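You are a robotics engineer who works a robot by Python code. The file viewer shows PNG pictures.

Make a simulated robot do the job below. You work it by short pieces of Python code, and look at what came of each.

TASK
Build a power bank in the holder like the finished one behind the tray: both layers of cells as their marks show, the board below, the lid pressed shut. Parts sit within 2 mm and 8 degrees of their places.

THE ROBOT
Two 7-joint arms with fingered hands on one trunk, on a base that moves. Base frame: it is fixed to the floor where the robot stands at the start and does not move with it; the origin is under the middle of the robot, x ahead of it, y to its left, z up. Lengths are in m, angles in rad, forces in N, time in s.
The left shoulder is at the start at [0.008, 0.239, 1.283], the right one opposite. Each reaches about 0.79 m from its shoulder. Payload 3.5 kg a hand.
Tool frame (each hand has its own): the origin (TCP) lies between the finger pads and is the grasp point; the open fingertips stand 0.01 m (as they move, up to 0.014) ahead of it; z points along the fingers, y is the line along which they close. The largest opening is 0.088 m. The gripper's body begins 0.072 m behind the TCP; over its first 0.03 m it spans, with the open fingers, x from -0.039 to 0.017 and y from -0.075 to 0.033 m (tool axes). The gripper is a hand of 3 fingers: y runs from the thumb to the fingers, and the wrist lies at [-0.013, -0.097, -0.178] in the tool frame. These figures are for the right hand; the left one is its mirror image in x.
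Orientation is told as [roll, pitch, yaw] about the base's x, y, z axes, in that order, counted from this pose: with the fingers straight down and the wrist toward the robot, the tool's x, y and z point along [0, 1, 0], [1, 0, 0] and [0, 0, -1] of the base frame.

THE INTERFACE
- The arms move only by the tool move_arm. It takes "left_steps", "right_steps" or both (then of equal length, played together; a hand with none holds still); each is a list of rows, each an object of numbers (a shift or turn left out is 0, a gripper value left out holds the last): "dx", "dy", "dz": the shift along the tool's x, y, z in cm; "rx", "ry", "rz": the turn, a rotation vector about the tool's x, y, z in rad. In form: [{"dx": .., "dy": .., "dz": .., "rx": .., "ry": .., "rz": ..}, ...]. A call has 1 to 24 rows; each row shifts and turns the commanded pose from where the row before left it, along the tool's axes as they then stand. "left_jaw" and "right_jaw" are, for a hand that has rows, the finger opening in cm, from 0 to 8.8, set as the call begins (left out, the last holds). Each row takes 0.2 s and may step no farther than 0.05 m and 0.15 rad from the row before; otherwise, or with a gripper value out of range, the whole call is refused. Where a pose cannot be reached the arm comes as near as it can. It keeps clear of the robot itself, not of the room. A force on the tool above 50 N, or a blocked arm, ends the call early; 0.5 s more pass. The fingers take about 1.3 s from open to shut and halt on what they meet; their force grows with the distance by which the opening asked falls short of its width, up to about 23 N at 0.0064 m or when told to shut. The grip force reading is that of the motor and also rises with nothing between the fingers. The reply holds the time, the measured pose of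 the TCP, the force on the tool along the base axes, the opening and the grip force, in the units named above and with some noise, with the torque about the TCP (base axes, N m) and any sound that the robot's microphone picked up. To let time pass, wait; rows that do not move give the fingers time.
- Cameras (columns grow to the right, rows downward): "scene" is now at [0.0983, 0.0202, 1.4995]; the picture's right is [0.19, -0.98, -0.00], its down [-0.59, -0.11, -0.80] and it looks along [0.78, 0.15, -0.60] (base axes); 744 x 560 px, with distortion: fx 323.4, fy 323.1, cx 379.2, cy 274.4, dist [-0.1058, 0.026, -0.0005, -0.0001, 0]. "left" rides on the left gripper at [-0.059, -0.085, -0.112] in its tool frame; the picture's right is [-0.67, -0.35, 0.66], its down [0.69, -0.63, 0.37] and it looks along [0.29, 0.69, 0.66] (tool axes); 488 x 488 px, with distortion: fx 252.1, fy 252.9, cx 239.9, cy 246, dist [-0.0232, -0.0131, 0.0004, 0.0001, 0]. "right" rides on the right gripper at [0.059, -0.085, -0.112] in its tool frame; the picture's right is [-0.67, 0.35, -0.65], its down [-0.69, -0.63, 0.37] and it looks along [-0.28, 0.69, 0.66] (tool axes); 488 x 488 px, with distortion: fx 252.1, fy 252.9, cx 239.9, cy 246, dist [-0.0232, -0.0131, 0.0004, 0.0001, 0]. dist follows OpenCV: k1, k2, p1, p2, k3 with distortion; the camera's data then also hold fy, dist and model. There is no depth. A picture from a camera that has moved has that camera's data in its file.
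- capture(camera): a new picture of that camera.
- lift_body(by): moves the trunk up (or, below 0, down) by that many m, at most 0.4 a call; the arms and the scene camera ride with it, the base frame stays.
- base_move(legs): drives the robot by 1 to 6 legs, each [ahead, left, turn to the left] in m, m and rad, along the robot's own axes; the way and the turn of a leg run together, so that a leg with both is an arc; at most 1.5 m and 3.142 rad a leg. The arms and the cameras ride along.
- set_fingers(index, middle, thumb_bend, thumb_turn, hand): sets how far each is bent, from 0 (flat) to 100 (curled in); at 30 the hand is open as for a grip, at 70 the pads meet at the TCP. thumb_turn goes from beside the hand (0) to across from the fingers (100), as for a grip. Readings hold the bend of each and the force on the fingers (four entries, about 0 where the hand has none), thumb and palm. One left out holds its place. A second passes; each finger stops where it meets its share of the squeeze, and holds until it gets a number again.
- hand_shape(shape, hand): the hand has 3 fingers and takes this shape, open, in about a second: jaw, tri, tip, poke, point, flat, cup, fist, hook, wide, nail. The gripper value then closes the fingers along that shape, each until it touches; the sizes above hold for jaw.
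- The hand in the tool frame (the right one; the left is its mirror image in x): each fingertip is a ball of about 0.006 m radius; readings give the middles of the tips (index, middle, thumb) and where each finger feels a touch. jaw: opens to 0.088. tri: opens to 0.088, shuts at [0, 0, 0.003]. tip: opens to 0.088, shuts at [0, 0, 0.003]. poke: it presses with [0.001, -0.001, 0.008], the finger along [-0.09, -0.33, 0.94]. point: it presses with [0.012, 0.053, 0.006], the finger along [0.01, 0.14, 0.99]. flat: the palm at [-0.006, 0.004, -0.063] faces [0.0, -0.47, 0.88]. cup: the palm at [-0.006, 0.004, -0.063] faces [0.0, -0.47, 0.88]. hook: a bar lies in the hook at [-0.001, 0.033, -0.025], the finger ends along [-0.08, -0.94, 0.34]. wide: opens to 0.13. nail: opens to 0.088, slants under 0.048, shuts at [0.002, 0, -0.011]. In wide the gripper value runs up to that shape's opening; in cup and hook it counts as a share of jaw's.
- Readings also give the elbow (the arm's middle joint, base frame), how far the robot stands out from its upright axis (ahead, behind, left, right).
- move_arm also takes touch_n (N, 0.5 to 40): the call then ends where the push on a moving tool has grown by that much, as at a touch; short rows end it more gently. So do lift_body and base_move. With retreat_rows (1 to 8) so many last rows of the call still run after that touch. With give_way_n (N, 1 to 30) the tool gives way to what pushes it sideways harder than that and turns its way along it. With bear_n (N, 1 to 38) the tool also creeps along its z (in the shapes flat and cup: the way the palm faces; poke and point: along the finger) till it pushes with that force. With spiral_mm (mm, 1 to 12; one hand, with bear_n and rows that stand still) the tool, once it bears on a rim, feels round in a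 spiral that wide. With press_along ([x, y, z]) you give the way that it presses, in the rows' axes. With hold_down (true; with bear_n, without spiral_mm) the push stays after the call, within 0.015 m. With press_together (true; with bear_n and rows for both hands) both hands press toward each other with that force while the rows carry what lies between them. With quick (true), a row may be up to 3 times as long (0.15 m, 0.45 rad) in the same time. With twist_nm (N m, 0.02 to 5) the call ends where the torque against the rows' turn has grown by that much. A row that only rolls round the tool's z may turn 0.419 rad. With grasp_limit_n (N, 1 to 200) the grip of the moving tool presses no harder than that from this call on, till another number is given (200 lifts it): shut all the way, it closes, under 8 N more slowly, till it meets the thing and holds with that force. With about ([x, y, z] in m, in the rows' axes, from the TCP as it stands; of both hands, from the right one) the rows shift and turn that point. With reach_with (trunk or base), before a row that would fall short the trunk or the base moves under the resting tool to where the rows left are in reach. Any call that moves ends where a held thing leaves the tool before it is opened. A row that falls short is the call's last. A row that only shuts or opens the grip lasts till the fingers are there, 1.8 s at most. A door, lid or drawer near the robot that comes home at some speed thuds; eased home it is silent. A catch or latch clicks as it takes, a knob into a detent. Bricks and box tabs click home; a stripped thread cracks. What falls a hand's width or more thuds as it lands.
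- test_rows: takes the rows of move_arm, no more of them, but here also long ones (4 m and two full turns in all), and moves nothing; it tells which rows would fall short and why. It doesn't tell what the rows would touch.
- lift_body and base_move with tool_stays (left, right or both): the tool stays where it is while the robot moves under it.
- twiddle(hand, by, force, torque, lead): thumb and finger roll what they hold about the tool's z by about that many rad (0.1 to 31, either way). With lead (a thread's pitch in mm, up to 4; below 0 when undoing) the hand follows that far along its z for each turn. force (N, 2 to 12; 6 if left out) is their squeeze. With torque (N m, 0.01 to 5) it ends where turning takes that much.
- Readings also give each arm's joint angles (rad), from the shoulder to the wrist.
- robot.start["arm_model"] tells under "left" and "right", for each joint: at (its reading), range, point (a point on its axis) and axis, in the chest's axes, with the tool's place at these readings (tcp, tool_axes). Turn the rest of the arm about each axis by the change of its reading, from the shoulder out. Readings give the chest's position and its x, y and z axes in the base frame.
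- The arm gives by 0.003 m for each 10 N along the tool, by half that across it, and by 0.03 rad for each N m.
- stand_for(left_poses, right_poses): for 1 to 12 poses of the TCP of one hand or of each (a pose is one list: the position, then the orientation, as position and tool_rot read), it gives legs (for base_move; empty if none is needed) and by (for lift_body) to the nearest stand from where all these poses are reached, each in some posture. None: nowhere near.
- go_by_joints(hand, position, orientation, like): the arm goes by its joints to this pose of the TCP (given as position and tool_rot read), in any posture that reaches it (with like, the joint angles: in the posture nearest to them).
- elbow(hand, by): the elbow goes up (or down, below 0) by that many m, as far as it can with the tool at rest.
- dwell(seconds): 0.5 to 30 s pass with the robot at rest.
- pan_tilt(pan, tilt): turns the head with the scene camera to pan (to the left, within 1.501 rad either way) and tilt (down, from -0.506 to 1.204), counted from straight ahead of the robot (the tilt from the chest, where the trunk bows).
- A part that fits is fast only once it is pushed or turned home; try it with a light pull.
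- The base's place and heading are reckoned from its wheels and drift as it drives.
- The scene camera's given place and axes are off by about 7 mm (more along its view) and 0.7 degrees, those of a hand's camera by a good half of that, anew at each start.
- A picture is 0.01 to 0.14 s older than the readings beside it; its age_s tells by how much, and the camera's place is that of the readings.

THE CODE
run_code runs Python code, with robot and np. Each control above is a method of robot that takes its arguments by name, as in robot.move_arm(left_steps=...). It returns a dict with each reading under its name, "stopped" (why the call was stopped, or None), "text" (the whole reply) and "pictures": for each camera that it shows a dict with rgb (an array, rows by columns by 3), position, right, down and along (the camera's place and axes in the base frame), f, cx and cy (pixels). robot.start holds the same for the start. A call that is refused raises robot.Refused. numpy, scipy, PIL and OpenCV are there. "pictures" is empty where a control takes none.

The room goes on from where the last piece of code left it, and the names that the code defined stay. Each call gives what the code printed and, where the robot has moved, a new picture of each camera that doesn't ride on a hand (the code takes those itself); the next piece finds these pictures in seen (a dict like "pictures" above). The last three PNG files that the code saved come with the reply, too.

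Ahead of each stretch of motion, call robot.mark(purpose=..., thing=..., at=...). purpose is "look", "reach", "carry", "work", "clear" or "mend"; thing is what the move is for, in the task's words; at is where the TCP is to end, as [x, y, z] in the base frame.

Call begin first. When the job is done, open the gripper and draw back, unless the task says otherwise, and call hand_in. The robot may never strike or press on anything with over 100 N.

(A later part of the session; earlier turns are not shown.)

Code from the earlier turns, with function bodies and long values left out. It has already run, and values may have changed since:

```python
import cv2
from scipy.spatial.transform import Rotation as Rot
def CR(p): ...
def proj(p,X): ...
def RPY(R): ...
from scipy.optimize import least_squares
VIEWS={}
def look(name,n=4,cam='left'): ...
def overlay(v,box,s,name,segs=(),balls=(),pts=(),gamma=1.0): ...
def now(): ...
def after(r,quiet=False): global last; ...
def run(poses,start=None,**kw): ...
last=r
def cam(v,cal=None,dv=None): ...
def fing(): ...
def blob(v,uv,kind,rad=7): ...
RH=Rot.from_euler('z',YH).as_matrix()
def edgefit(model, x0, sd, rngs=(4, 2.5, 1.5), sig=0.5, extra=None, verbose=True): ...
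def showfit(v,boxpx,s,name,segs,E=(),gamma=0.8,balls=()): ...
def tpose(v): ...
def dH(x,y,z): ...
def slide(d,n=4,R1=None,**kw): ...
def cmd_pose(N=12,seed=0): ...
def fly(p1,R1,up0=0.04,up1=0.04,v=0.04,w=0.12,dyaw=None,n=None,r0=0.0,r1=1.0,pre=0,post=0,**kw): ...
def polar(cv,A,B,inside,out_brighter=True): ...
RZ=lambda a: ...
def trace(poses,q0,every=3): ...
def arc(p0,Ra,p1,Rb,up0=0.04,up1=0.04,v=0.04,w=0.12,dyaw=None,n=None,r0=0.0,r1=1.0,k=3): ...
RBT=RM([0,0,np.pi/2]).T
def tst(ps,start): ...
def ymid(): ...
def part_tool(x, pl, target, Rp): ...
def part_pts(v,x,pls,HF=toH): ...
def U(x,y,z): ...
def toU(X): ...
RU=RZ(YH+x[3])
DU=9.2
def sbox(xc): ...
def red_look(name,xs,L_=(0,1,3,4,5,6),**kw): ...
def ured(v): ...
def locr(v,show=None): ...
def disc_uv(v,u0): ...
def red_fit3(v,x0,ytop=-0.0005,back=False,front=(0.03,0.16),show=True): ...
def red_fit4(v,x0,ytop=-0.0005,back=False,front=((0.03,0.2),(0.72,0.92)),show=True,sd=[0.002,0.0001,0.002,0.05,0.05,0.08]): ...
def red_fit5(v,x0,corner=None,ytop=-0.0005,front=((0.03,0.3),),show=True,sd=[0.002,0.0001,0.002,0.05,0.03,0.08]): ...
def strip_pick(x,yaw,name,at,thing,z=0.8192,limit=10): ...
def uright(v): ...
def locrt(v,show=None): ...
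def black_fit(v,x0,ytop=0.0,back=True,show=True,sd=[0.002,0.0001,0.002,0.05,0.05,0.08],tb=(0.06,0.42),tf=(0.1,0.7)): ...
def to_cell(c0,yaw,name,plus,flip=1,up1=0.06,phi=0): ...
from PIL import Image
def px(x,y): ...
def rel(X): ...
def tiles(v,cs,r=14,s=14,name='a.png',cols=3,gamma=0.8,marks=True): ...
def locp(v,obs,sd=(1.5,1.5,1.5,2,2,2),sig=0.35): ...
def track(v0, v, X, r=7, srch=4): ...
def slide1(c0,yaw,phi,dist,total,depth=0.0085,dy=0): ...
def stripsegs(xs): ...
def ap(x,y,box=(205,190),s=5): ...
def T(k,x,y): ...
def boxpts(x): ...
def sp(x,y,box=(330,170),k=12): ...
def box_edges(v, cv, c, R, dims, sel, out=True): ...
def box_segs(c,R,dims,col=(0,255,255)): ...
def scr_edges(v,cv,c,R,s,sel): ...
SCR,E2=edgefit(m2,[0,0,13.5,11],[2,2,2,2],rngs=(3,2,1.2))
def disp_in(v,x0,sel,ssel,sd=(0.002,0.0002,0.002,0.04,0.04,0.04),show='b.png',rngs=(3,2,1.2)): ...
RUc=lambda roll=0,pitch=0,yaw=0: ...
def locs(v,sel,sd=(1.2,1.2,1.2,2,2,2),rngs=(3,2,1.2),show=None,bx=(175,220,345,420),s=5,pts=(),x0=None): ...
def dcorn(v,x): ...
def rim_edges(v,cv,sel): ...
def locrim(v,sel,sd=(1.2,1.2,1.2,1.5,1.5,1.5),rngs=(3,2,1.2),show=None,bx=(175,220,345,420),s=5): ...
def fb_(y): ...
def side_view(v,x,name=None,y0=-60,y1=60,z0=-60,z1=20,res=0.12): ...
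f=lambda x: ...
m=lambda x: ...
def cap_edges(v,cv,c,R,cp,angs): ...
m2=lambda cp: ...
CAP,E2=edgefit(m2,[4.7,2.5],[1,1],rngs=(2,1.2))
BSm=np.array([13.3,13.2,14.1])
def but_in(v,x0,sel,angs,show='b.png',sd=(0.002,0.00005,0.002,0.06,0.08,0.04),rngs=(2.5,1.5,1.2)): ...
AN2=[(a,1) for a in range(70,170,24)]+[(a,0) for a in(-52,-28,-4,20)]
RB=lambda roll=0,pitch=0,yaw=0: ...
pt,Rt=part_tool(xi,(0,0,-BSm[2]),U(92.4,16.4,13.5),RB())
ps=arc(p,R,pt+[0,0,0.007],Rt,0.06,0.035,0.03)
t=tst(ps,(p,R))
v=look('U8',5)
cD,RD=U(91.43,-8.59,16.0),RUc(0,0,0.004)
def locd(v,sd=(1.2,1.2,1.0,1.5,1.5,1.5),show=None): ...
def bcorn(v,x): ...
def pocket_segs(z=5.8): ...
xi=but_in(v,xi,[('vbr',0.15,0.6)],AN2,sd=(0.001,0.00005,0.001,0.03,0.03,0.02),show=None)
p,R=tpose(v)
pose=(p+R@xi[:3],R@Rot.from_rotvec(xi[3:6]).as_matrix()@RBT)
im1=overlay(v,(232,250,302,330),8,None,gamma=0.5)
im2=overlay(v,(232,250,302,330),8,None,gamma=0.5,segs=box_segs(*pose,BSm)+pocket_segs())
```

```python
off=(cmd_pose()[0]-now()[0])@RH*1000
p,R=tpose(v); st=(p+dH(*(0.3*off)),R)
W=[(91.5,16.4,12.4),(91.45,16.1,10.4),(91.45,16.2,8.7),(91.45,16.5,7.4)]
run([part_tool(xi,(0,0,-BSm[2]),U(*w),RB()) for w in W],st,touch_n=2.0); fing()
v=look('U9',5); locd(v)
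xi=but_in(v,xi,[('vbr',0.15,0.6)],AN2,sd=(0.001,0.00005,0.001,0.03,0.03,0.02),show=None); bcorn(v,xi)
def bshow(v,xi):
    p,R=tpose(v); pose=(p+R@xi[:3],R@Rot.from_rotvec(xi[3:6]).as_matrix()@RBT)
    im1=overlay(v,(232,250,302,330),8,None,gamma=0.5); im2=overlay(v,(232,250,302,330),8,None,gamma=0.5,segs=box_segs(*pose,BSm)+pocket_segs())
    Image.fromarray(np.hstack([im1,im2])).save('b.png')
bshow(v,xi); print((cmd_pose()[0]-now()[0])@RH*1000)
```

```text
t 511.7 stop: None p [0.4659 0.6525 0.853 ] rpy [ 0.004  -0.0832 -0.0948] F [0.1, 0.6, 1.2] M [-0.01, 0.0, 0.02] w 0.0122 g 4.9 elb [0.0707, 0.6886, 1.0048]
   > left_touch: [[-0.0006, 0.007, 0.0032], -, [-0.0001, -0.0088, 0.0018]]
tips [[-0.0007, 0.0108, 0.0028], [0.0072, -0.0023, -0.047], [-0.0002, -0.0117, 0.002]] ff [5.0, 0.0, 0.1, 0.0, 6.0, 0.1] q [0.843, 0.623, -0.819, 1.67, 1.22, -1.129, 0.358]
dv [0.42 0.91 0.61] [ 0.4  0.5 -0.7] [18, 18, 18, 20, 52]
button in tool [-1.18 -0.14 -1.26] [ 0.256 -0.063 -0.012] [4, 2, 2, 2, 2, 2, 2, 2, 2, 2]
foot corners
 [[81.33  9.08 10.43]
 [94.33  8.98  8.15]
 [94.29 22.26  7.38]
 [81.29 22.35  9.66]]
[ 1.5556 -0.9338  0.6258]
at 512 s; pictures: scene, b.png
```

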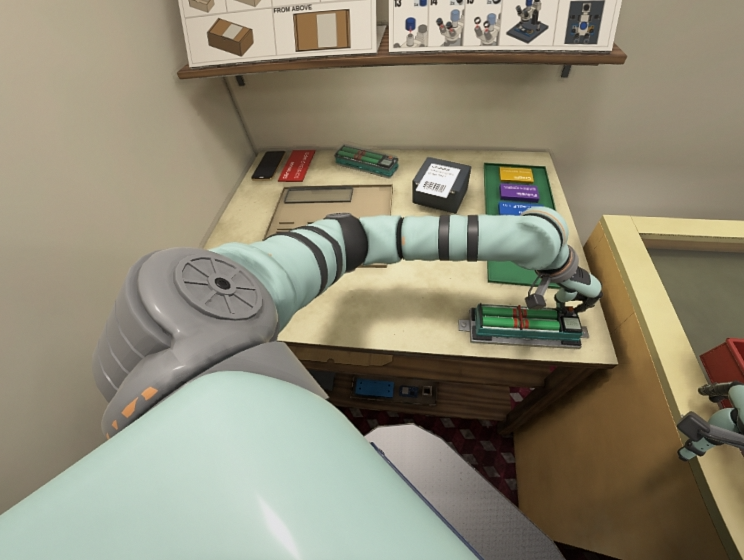

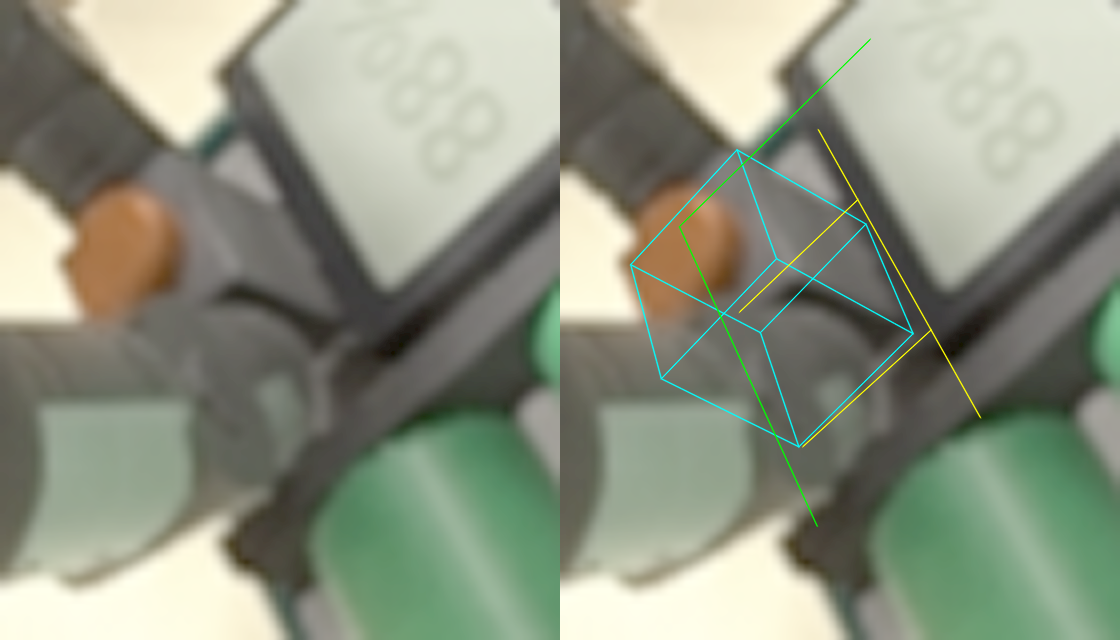

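```python
x7=np.array([-0.00118,-0.00015,-0.00067,0.063,0.002,-0.007])
rows_=[]
for seg in(0,1):
    ims=[]
    for k in('U7','U8','U9'):
        v=VIEWS[k]; p,R=tpose(v); pose=(p+R@x7[:3],R@Rot.from_rotvec(x7[3:6]).as_matrix()@RBT)
        im=overlay(v,(236,262,282,308),9,None,segs=box_segs(*pose,BSm) if seg else ())
        if not seg: im=np.clip((im.astype(float)-10)*2.2,0,255).astype(np.uint8)
        else: im=np.clip(im.astype(float)*2,0,255).astype(np.uint8)
        ims.append(im)
    rows_.append(np.hstack(ims))
Image.fromarray(np.vstack(rows_)).save('a.png'); bcorn(VIEWS['U9'],x7)
```

```text
foot corners
 [[83.94  9.95  7.92]
 [97.13  9.88  8.18]
 [97.2  23.18  8.26]
 [84.   23.25  8.  ]]
at 512 s; pictures: a.png
```

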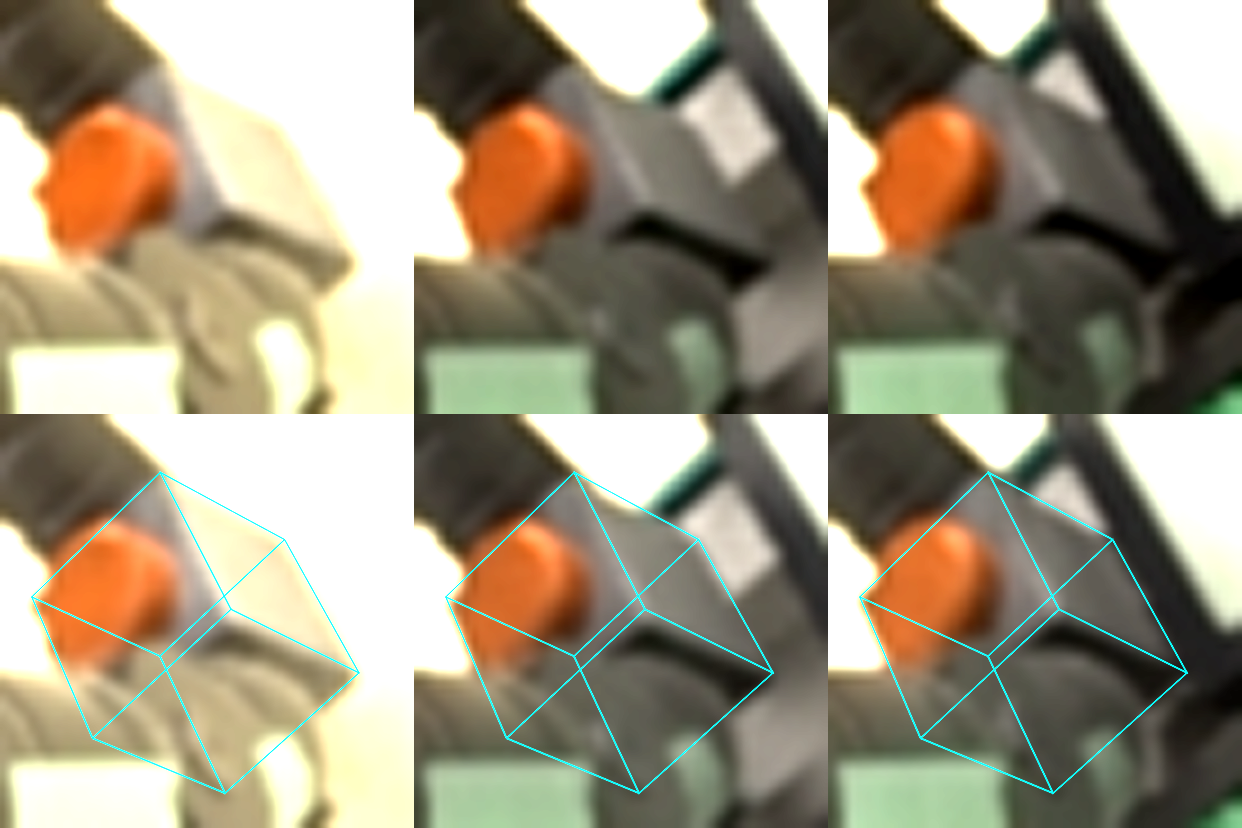

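```python
xi=x7; p,R=now()
run([(p+dH(0.9,0.7,0),R),(p+dH(1.3,1.1,-0.6),R)],(p,R),touch_n=2.5); fing(); print((now()[0]-p)@RH*1000)
v=look('U10',5); locd(v); bcorn(v,xi); bshow(v,xi); print((cmd_pose()[0]-now()[0])@RH*1000)
```

```text
t 512.4 stop: None p [0.4683 0.6514 0.8538] rpy [ 0.0064 -0.0836 -0.0965] F [0.0, 0.0, -0.2] M [-0.02, 0.0, -0.01] w 0.0122 g 4.6 elb [0.0698, 0.6862, 1.0058]
   > left_touch: [[0.0005, 0.007, 0.003], -, [0.0007, -0.0073, 0.002]]
tips [[-0.0007, 0.0108, 0.0028], [0.0072, -0.0023, -0.047], [-0.0002, -0.0117, 0.002]] ff [4.7, 0.0, 0.0, 0.1, 4.7, 0.0] q [0.845, 0.62, -0.82, 1.663, 1.22, -1.127, 0.353]
[ 2.4135 -0.9043  0.8754]
dv [-0.91  2.49 -1.36] [ 0.3  0.3 -0.3] [18, 18, 18, 21, 53]
foot corners
 [[85.02 10.66  6.79]
 [98.22 10.57  7.06]
 [98.3  23.87  7.17]
 [85.1  23.96  6.9 ]]
[ 0.4776  1.1323 -0.7863]
at 512 s; pictures: scene, b.png
```

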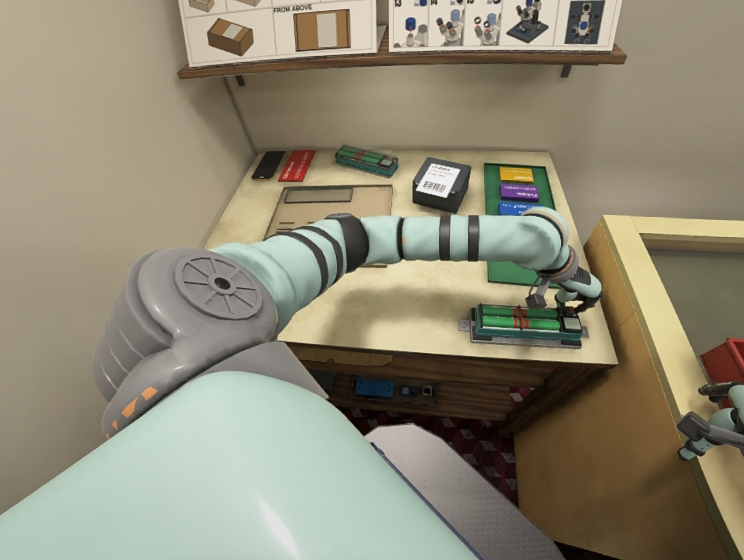

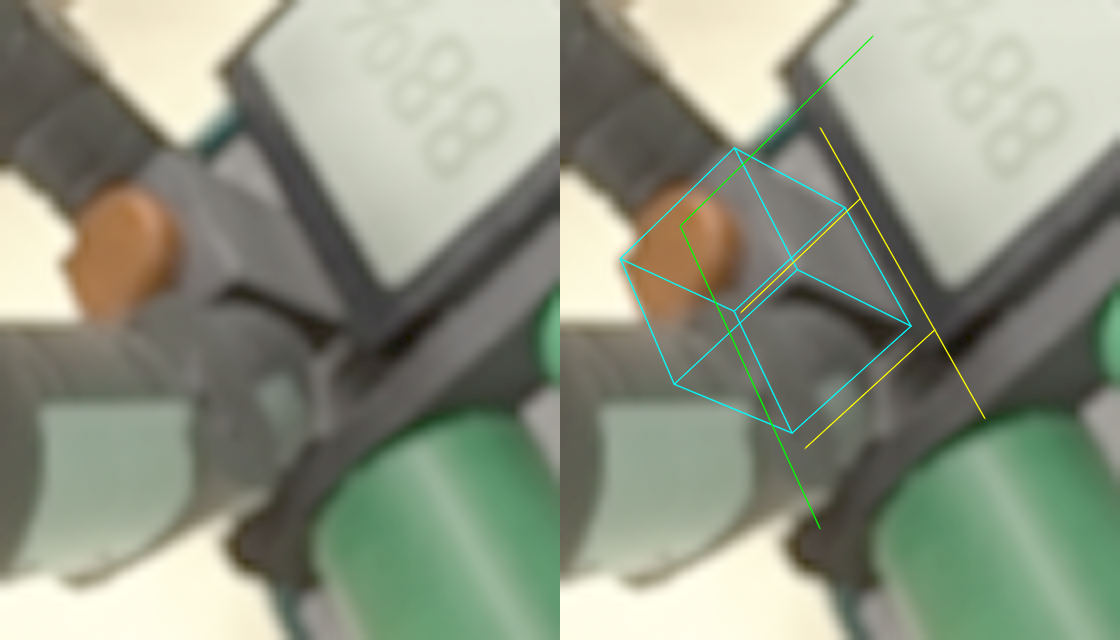

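```python
p,R=now()
run([(p+dH(0,-0.1,-0.9),R),(p+dH(0,-0.2,-1.7),R)],(p,R),touch_n=2.0); fing()
v=look('U11',5); locd(v); bcorn(v,xi); bshow(v,xi)
```

```text
t 513.0 stop: None p [0.4683 0.6529 0.851 ] rpy [ 0.0065 -0.0829 -0.0949] F [1.1, -0.1, 1.3] M [0.01, 0.01, -0.01] w 0.0122 g 5.2 elb [0.0719, 0.6865, 1.0056]
   > left_touch: [[0.0, 0.0067, 0.0025], -, [-0.0009, -0.0095, 0.0027]]
tips [[-0.0007, 0.0108, 0.0028], [0.0072, -0.0023, -0.047], [-0.0012, -0.0118, 0.0024]] ff [4.9, 0.0, 0.0, 0.0, 5.9, 0.0] q [0.843, 0.618, -0.82, 1.658, 1.218, -1.122, 0.347]
dv [-0.45  1.05  0.13] [ 0.4  0.6 -0.7] [18, 18, 18, 21, 54]
foot corners
 [[85.4  10.79  5.43]
 [98.6  10.72  5.69]
 [98.67 24.02  5.8 ]
 [85.47 24.09  5.55]]
at 513 s; pictures: scene, b.png
```

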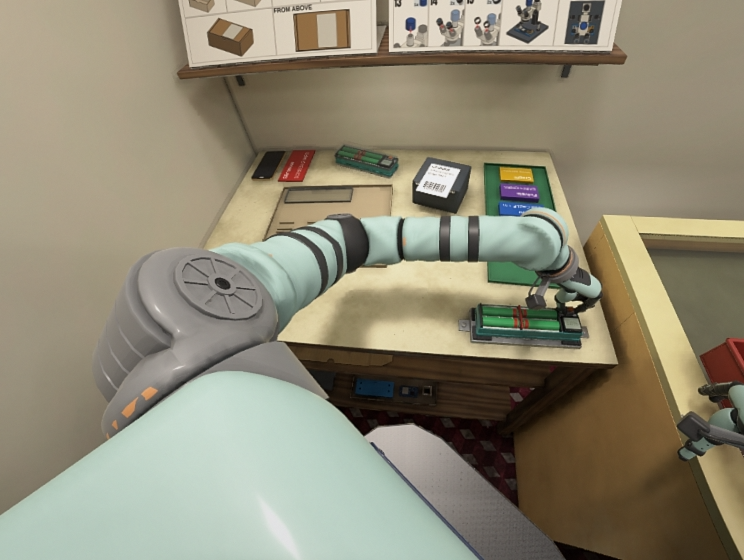

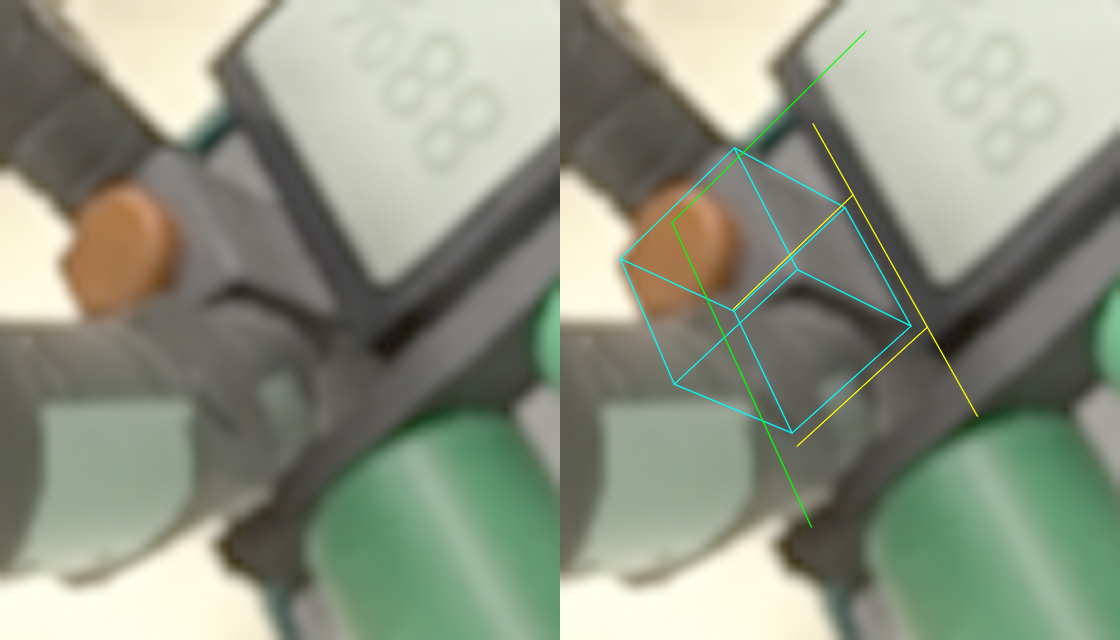

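```python
p,R=now(); robot.mark(purpose='clear',thing='button',at=(p+[0,0,0.028]).round(4).tolist())
run([(p,R)]*2+[(p+dH(0.3*s*4,0,28*s),R) for s in(0.02,0.15,0.45,0.8,1)],(p,R),left_jaw=1.65); fing()
v=look('U12',6); locd(v)
im1=overlay(v,(255,275,335,365),7,None,gamma=0.55); im2=overlay(v,(255,275,335,365),7,None,gamma=0.55,segs=box_segs(U(91.45,16.8,14.1),RU,BSm)+pocket_segs())
Image.fromarray(np.hstack([im1,im2])).save('b.png')
```

```text
t 515.3 stop: None p [0.4698 0.652  0.8777] rpy [ 0.0063 -0.0835 -0.0947] F [0.2, -0.7, -0.7] M [-0.01, 0.01, 0.01] w 0.0167 g 0.1 elb [0.0756, 0.6966, 1.02]
tips [[0.0, 0.0136, 0.0041], [0.007, -0.0029, -0.0413], [-0.0001, -0.0146, 0.0019]] ff [0.0, 0.0, 0.1, 0.0, 0.1, 0.1] q [0.887, 0.641, -0.81, 1.7, 1.262, -1.18, 0.403]
dv [0.05 1.71 0.24] [ 0.4  0.6 -0.8] [18, 17, 19, 19, 50]
at 515 s; pictures: scene, b.png
```

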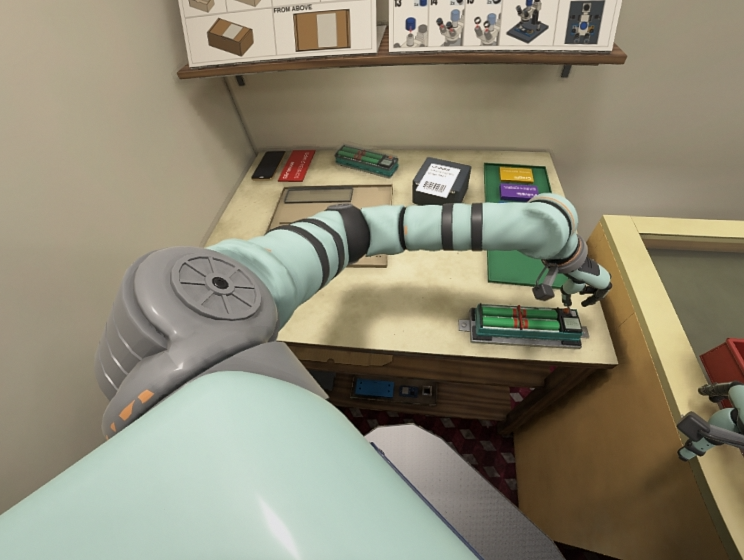

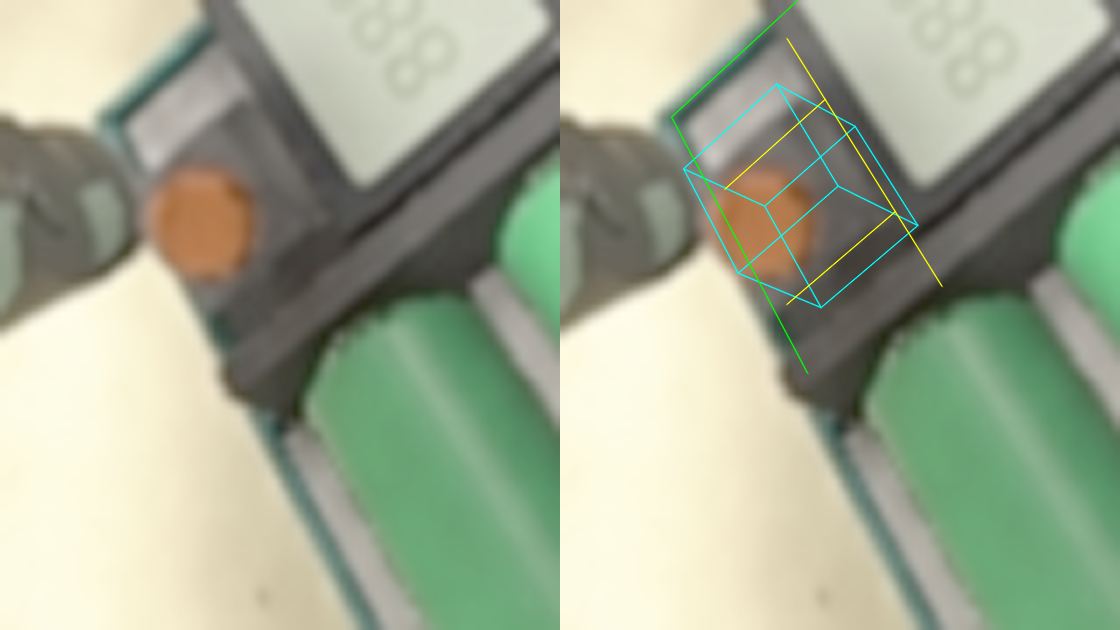

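```python
v=look('U12',10); locd(v)
im=overlay(v,(262,280,318,336),16,None); im=np.clip((im.astype(float)-15)*2.4,0,255).astype(np.uint8); Image.fromarray(im).save('a.png')
s=look('U12s',10,'scene'); overlay(s,(548,292,596,340),18,'b.png',gamma=0.6)
r=look('U12r',6,'right'); Image.fromarray(r['rgb']).resize((976,976),Image.LANCZOS).save('c.png')
```

```text
dv [0.05 1.71 0.23] [ 0.4  0.6 -0.8] [18, 17, 19, 19, 50]
at 515 s; pictures: a.png, b.png, c.png
```

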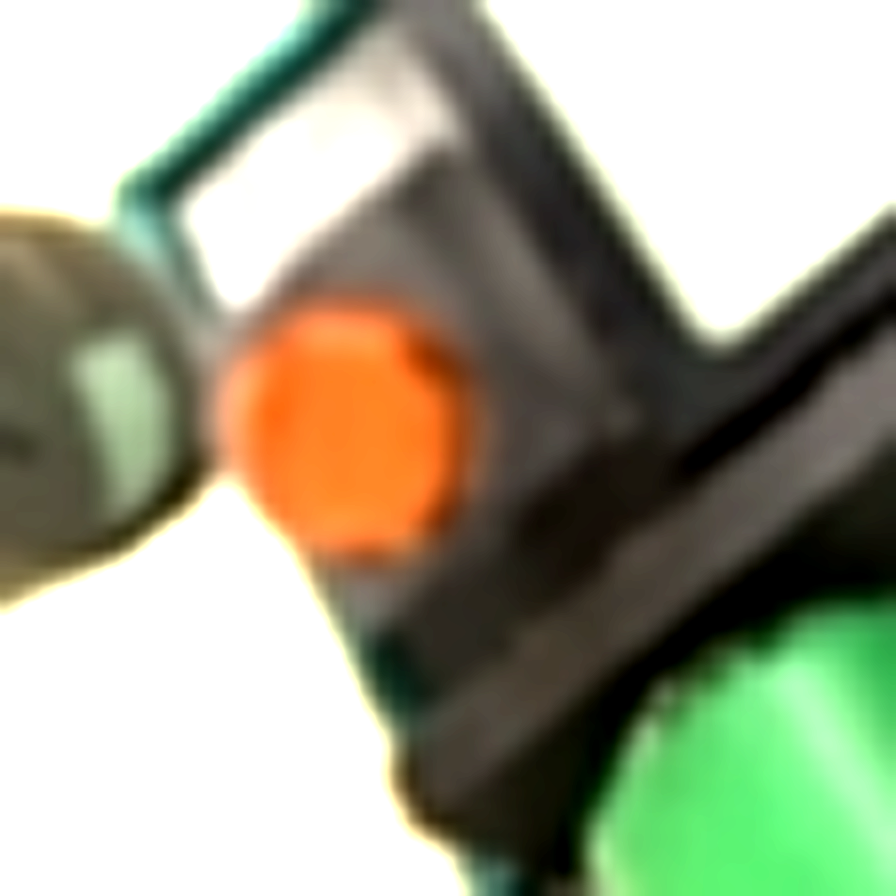

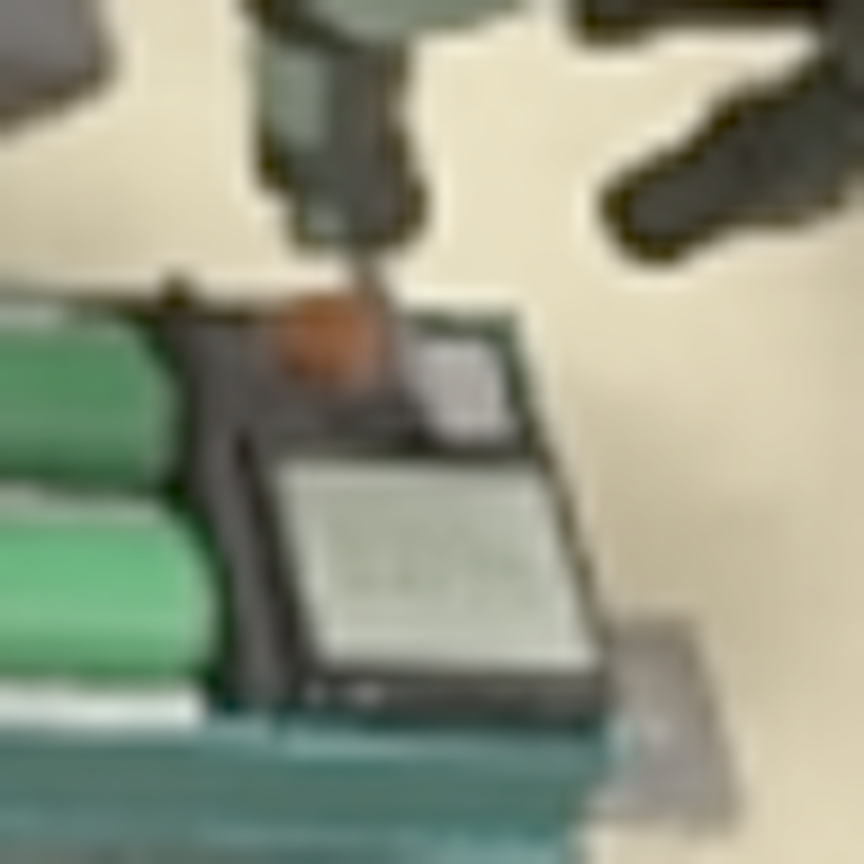

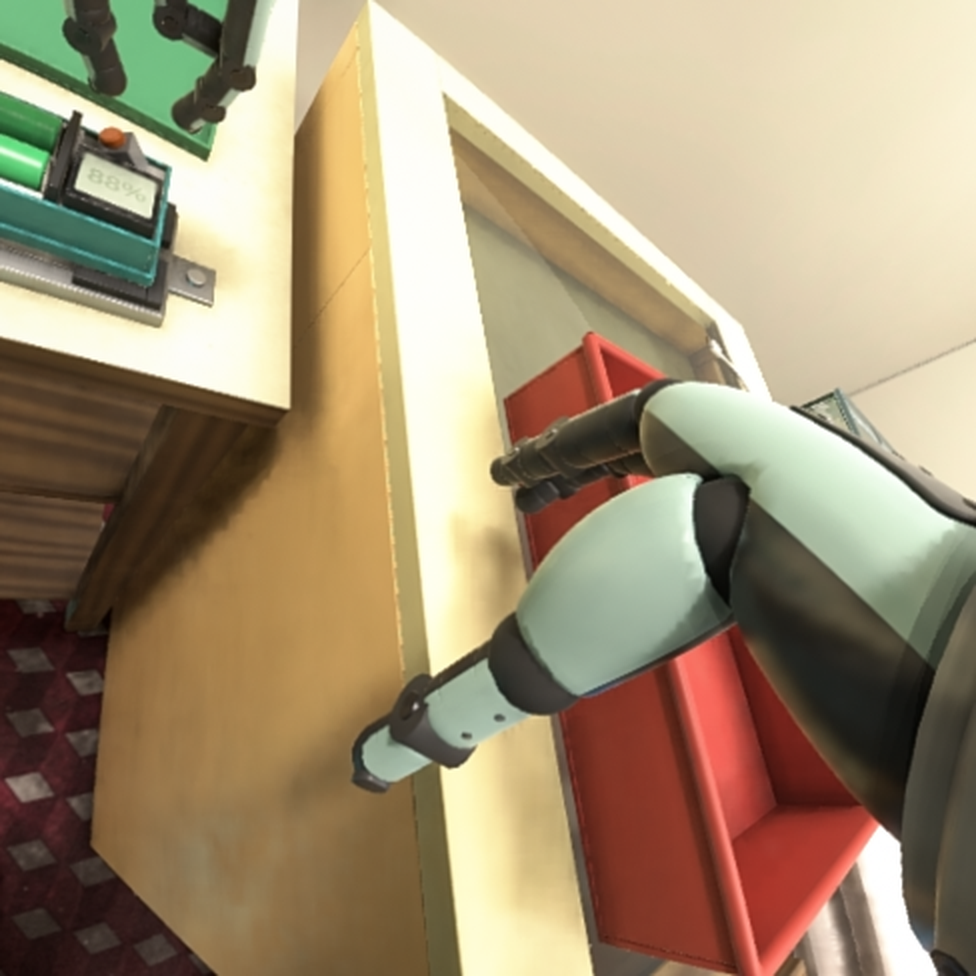

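```python
r=look('U12r',12,'right')
def rcam(r,x):
    d=dict(r); Q=Rot.from_rotvec(x[3:6]).as_matrix()@CR(r); d.update(position=r['position']+x[:3],right=Q[:,0],down=Q[:,1],along=Q[:,2],virtual=True); return d
rv=rcam(r,np.zeros(6))
overlay(rv,(0,10,120,170),7,'a.png',segs=box_segs(cD,RD,(31.2,29.8,0.01),(255,0,255))+box_segs(U(17.4,0,DU),RU,(185.1,52.3,0.01))[2:3]+pocket_segs(),gamma=0.7)
print(r['position'],toU(r['position']))
```

```text
[0.4452 0.419  1.0394] [  88.7737 -217.619   207.36  ]
at 515 s; pictures: a.png
```

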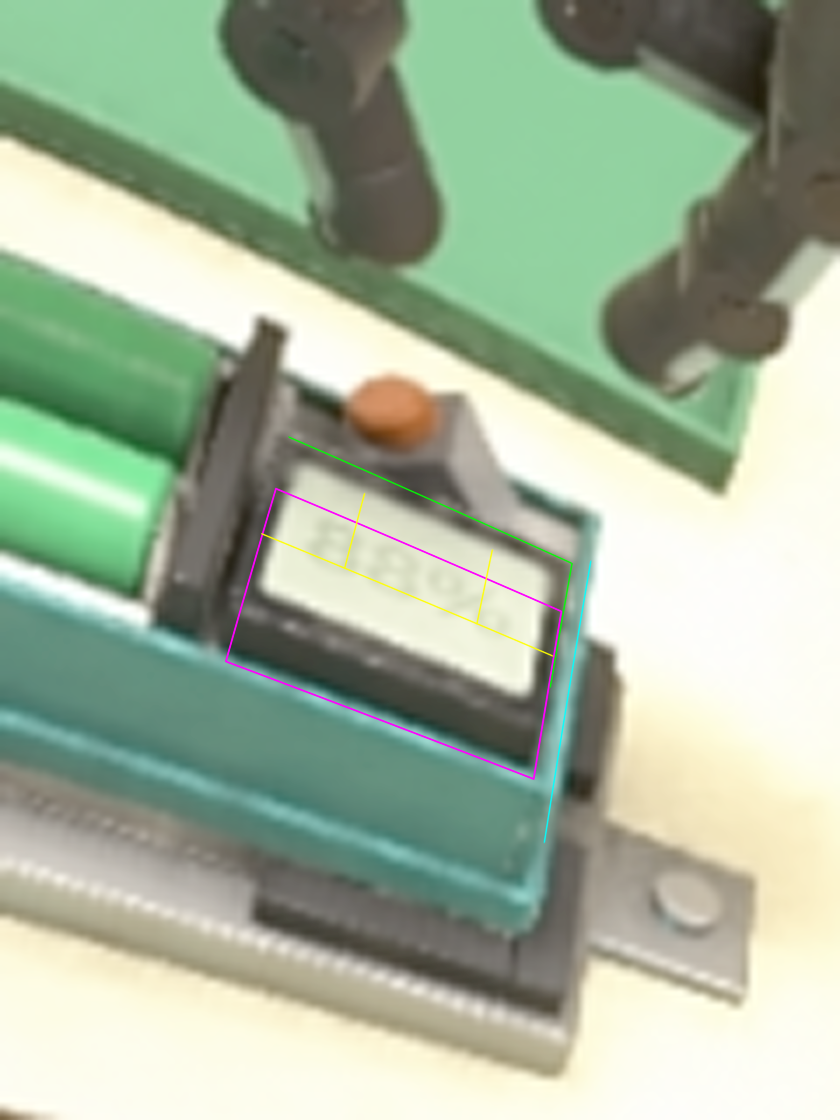

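```python
def rp(x,y): return ap(x,y,box=(0,10),s=7)
P=lambda a,b:cD+RD@np.array([SCR[0]+a*SCR[2],SCR[1]+b*SCR[3],0])*1e-3
obs=[(P(-1,1),rp(296,458)),(P(1,1),rp(557,572)),(P(1,-1),rp(531,703)),(P(-1,-1),rp(254,590)),(U(109.95,26.15,DU),rp(601,516))]
f=lambda x:np.r_[np.concatenate([(proj(rcam(r,x*1e-3),X)[0]-u)/0.4 for X,u in obs]),x/[4,4,4,8,8,8]]
s=least_squares(f,np.zeros(6)); xr=s.x*1e-3; print(s.x.round(1),s.fun.round(1))
mm=lambda x:scr_edges(r,rcam(r,x),cD,RD,SCR,[('back',0.1,0.9),('right',0.1,0.9),('front',0.1,0.9),('left',0.1,0.9)])
xr,E=edgefit(mm,xr,[0.002]*3+[0.003]*3,rngs=(1.5,1.2)); rv=rcam(r,xr)
def rfront(rv,y,name=None,x0=65,x1=120,z0=-5,z1=45,res=0.06,segs=()):
    xs_=np.arange(x0,x1,res); zs=np.arange(z1,z0,-res); Xg,Zg=np.meshgrid(xs_,zs)
    Pw=U(0,0,0)+np.stack([Xg,np.full_like(Xg,y),Zg],-1).reshape(-1,3)@RU.T*1e-3
    uv=proj(rv,Pw).reshape(*Xg.shape,2).astype(np.float32); im=cv2.remap(rv['rgb'],uv[...,0],uv[...,1],cv2.INTER_CUBIC); im=(255*(im/255.)**0.6).astype(np.uint8)
    for x in range(int(np.ceil(x0/5))*5,x1,5): px=int((x-x0)/res); im[::10,px]=(255,0,0); cv2.putText(im,str(x),(px+2,14),0,0.4,(0,0,255),1)
    for z in range(int(np.ceil(z0/5))*5+5,z1,5): py=int((z1-z)/res); im[py,::10]=(255,0,0); cv2.putText(im,str(z),(2,py-2),0,0.4,(0,0,255),1)
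    if name: Image.fromarray(im).save(name)
    return im
rfront(rv,23.5,'a.png')
v=VIEWS['U12']
cR=np.array(blob(r,rp(392,412),'red',9)); cL=np.array(blob(v,(283.5,306.5),'red',12))
f=lambda X:np.r_[proj(rv,U(*X))[0]-cR,proj(cam(v),U(*X))[0]-cL]
s=least_squares(f,[86,17,16]); print('cap',s.x.round(2),s.fun.round(2))
```

```text
[-0.2  2.9 -9.  -3.7 -4.   0.4] [-0.2  0.6 -1.9  0.4 -0.7 -0.7  1.2  0.3  1.5 -0.5 -0.   0.7 -2.3 -0.5 -0.5  0. ]
fit [-0.0003  0.0007 -0.0075 -0.0031 -0.0038  0.0005] sd [0.0008 0.001  0.0011 0.0028 0.0028 0.0028] rms 0.1 [21, 9, 22, 10]
cap [85.42 17.8  16.91] [-0.1   0.07 -0.09 -0.03]
at 515 s; pictures: a.png
```

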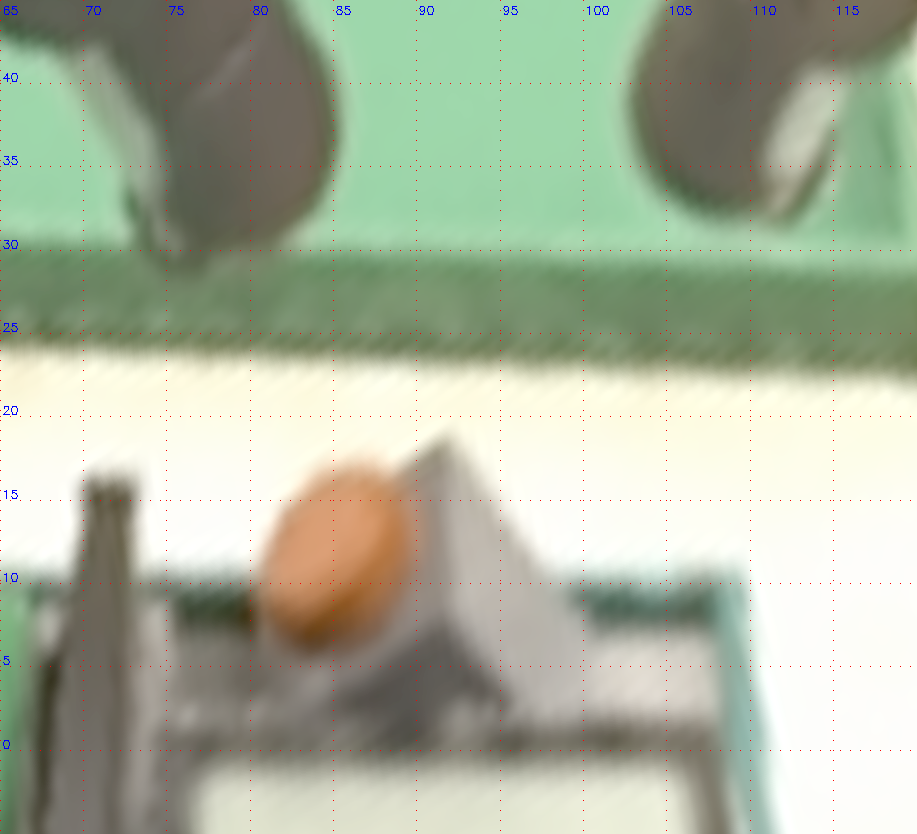

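```python
robot.mark(purpose='mend',thing='button',at=U(102.5,17,15).round(4).tolist())
after(robot.hand_shape(shape='poke',hand='left')); fing(); print(last['left_bend'])
v=look('U13',6); locd(v)
r=look('U13r',8,'right'); rv=rcam(r,xr)
tips=np.array(last['left_fingertips']); p,R=tpose(v); print([toU(p+R@t).round(1) for t in tips])
rfront(rv,17,'a.png',x0=45,x1=135,z0=0,z1=80,res=0.1)
overlay(v,(185,190,385,390),4,'b.png',balls=[(p+R@tips[0],0.006)],gamma=0.6)
```

```text
t 516.9 stop: None p [0.4697 0.652  0.8775] rpy [ 0.0058 -0.0835 -0.0947] F [-0.5, -0.1, -0.6] M [0.0, 0.04, -0.01] w 0.0 g 0.1 elb [0.0745, 0.6959, 1.0207]
tips [[-0.0007, 0.0059, 0.0038], [0.0072, -0.0029, -0.038], [-0.0099, 0.0002, -0.0323]] ff [0.0, 0.1, 0.1, 0.0, 0.0, 0.1] q [0.885, 0.641, -0.81, 1.7, 1.262, -1.18, 0.403]
[65.0, 92.0, 100.0, 93.0]
dv [0.04 1.71 0.2 ] [ 0.4  0.6 -0.9] [18, 17, 19, 19, 50]
[array([100.1,  17.5,  42.3]), array([87.9, 25.3, 83.3]), array([91.3,  8.2, 77.8])]
at 517 s; pictures: scene, a.png, b.png
```

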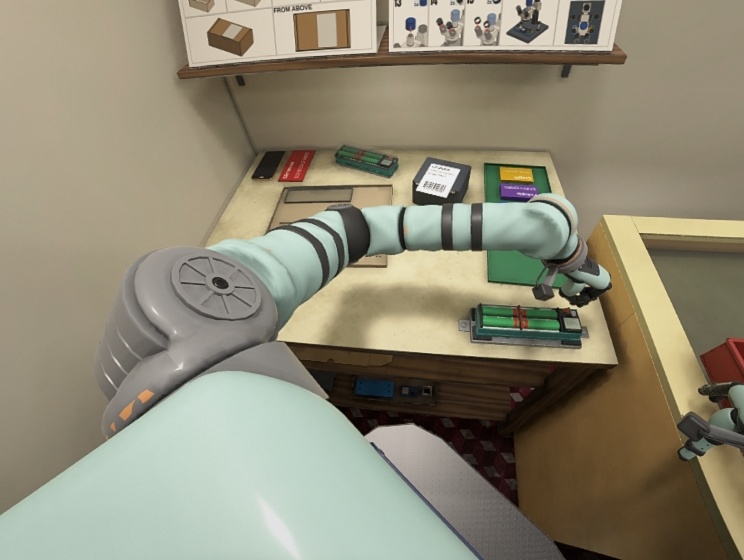

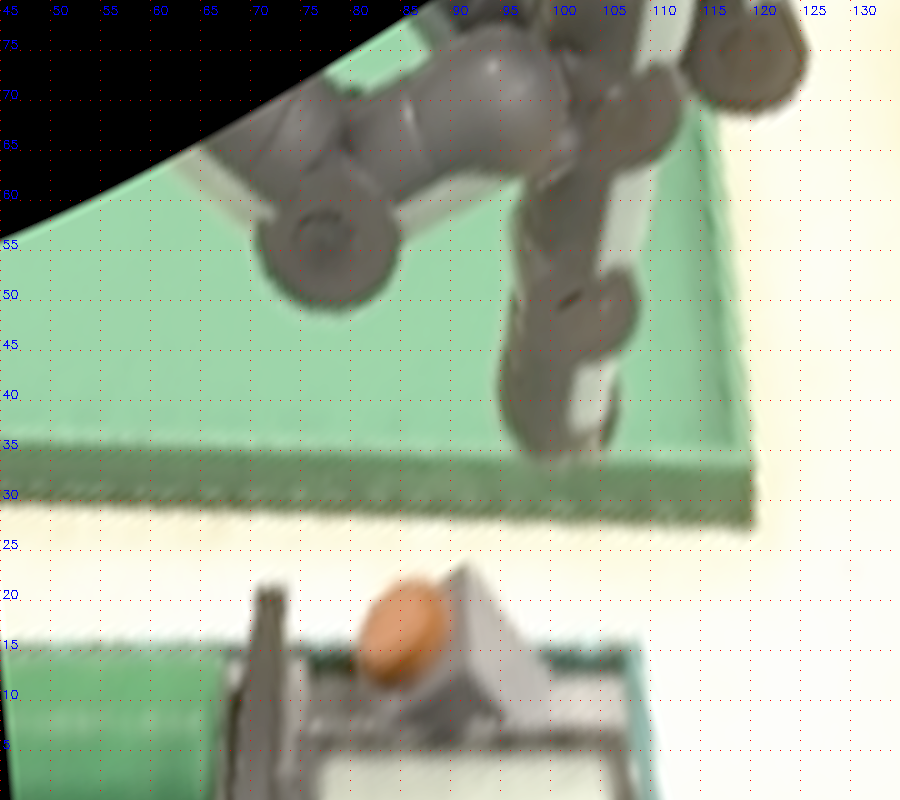

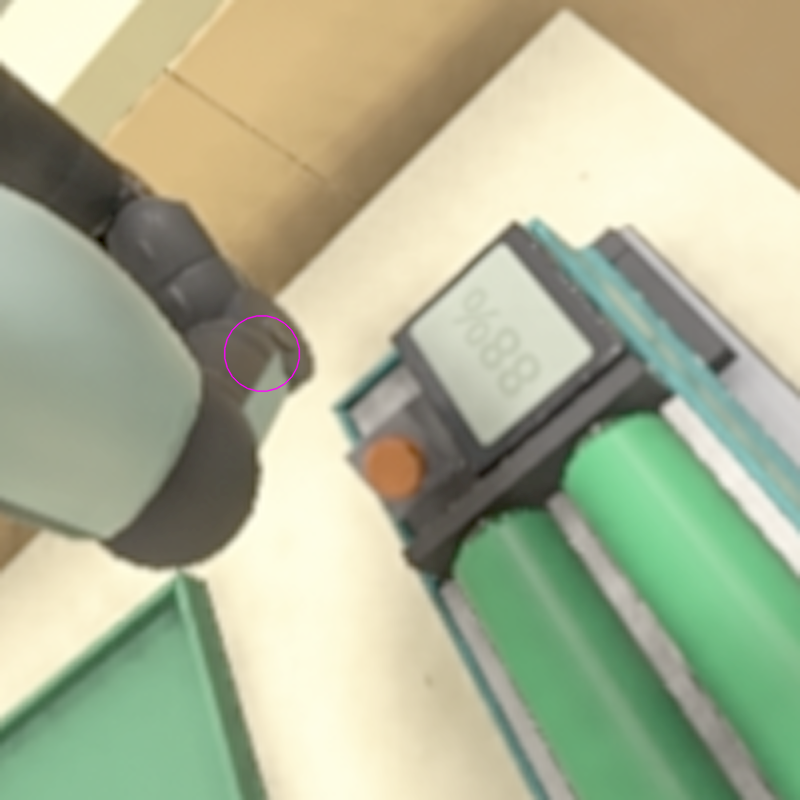

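```python
tip0=np.array([-0.0007,0.0064,0.0042])
def tipU(v): p,R=tpose(v); return toU(p+R@tip0)
def tip_to(v,W,**kw):
    p,R=tpose(v); t=tipU(v); return run([(p+RU@(np.array(w)-t)*1e-3,R) for w in W],(p,R),**kw)
print(tipU(v))
tip_to(v,[(101.4,17.3,36),(102.4,17,27),(102.6,17,20.5),(102.6,17,18.0)],touch_n=2.5); fing()
def both(n):
    global v,r,rv
    v=look(n,6); locd(v); r=look(n+'r',8,'right'); rv=rcam(r,xr); print('tip',tipU(v).round(2),'off',((cmd_pose()[0]-now()[0])@RH*1000).round(1))
    rfront(rv,17,'a.png',x0=65,x1=120,z0=0,z1=40,res=0.06)
    im=overlay(v,(240,255,320,335),10,None,gamma=0.5); Image.fromarray(im).save('b.png')
both('U14')
```

```text
[100.6054  17.5201  41.989 ]
t 518.3 stop: None p [0.4711 0.6536 0.8556] rpy [ 0.0064 -0.0829 -0.0968] F [-0.5, -0.1, -0.1] M [-0.03, -0.01, 0.0] w 0.0 g 0.0 elb [0.073, 0.6897, 1.0092]
tips [[-0.0019, 0.0015, 0.0029], [0.0069, -0.0034, -0.0401], [-0.0054, -0.0038, -0.0334]] ff [0.2, 0.0, 0.0, 0.0, 0.1, 0.0] q [0.857, 0.613, -0.824, 1.651, 1.223, -1.127, 0.354]
dv [ 0.58  0.24 -1.24] [ 0.1  0.2 -0. ] [19, 18, 19, 21, 55]
tip [102.45  17.83  18.74] off [ 0.4 -2.4  0.3]
at 524 s; pictures: scene, a.png, b.png
```

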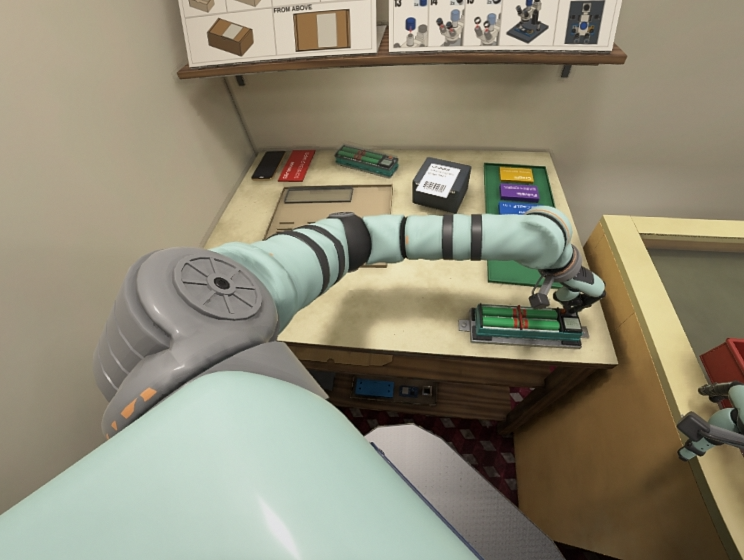

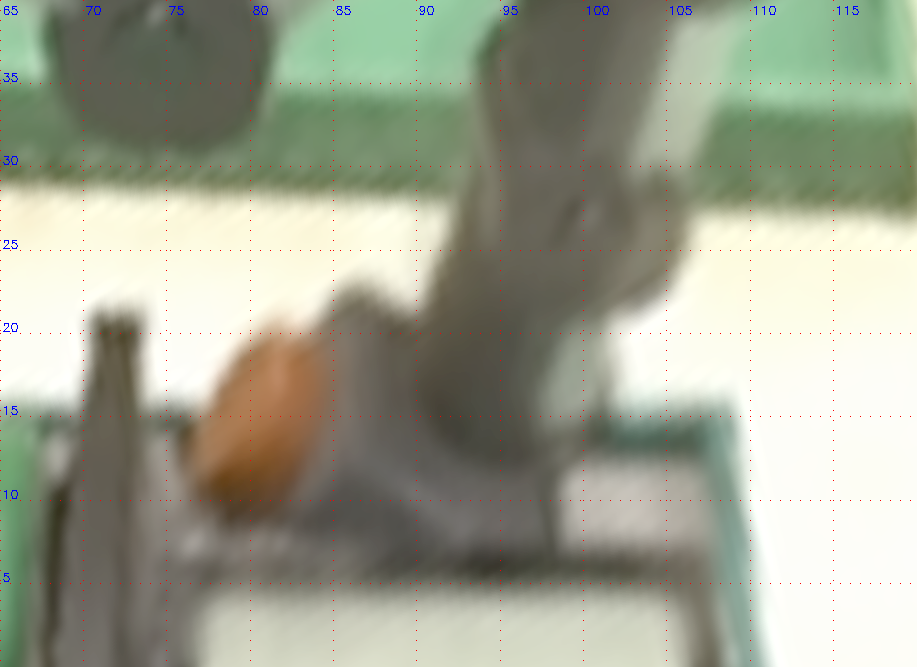

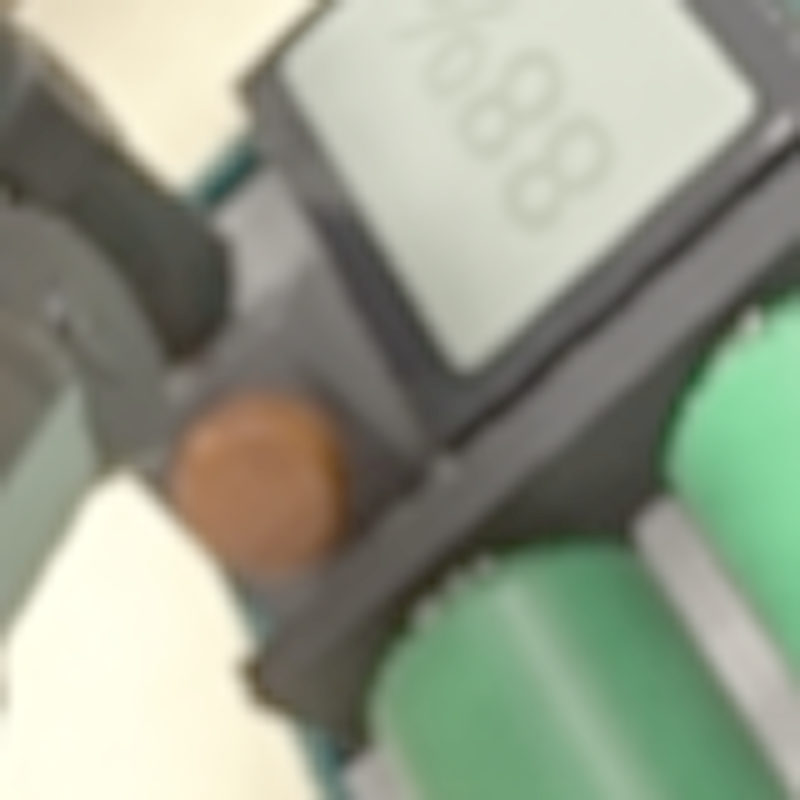

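```python
both('U15')
cR=np.array(blob(r,proj(rv,U(80.5,17,14.5))[0],'red',9)); cL=np.array(blob(v,(265.5,303),'red',13))
f=lambda X:np.r_[proj(rv,U(*X))[0]-cR,proj(cam(v),U(*X))[0]-cL]
s=least_squares(f,[82,17,16]); print('cap',s.x.round(2),s.fun.round(2))
rfront(rv,23.5,'c.png',x0=65,x1=120,z0=-8,z1=32,res=0.06)
print(robot.test_rows(left_steps=[dict(dx=0)])['text'])
```

```text
dv [ 0.51  0.23 -1.19] [ 0.1  0.2 -0.1] [19, 18, 19, 21, 55]
tip [102.49  17.83  18.79] off [ 0.4 -2.4  0.3]
cap [81.27 16.01 17.19] [ 0.33 -0.28  0.29  0.06]
every row is in reach
left fingertips at the last pose, as now bent (base frame): [[0.472, 0.649, 0.853], [0.466, 0.658, 0.895], [0.466, 0.646, 0.889]]
at 524 s; pictures: scene, a.png, b.png, c.png
```

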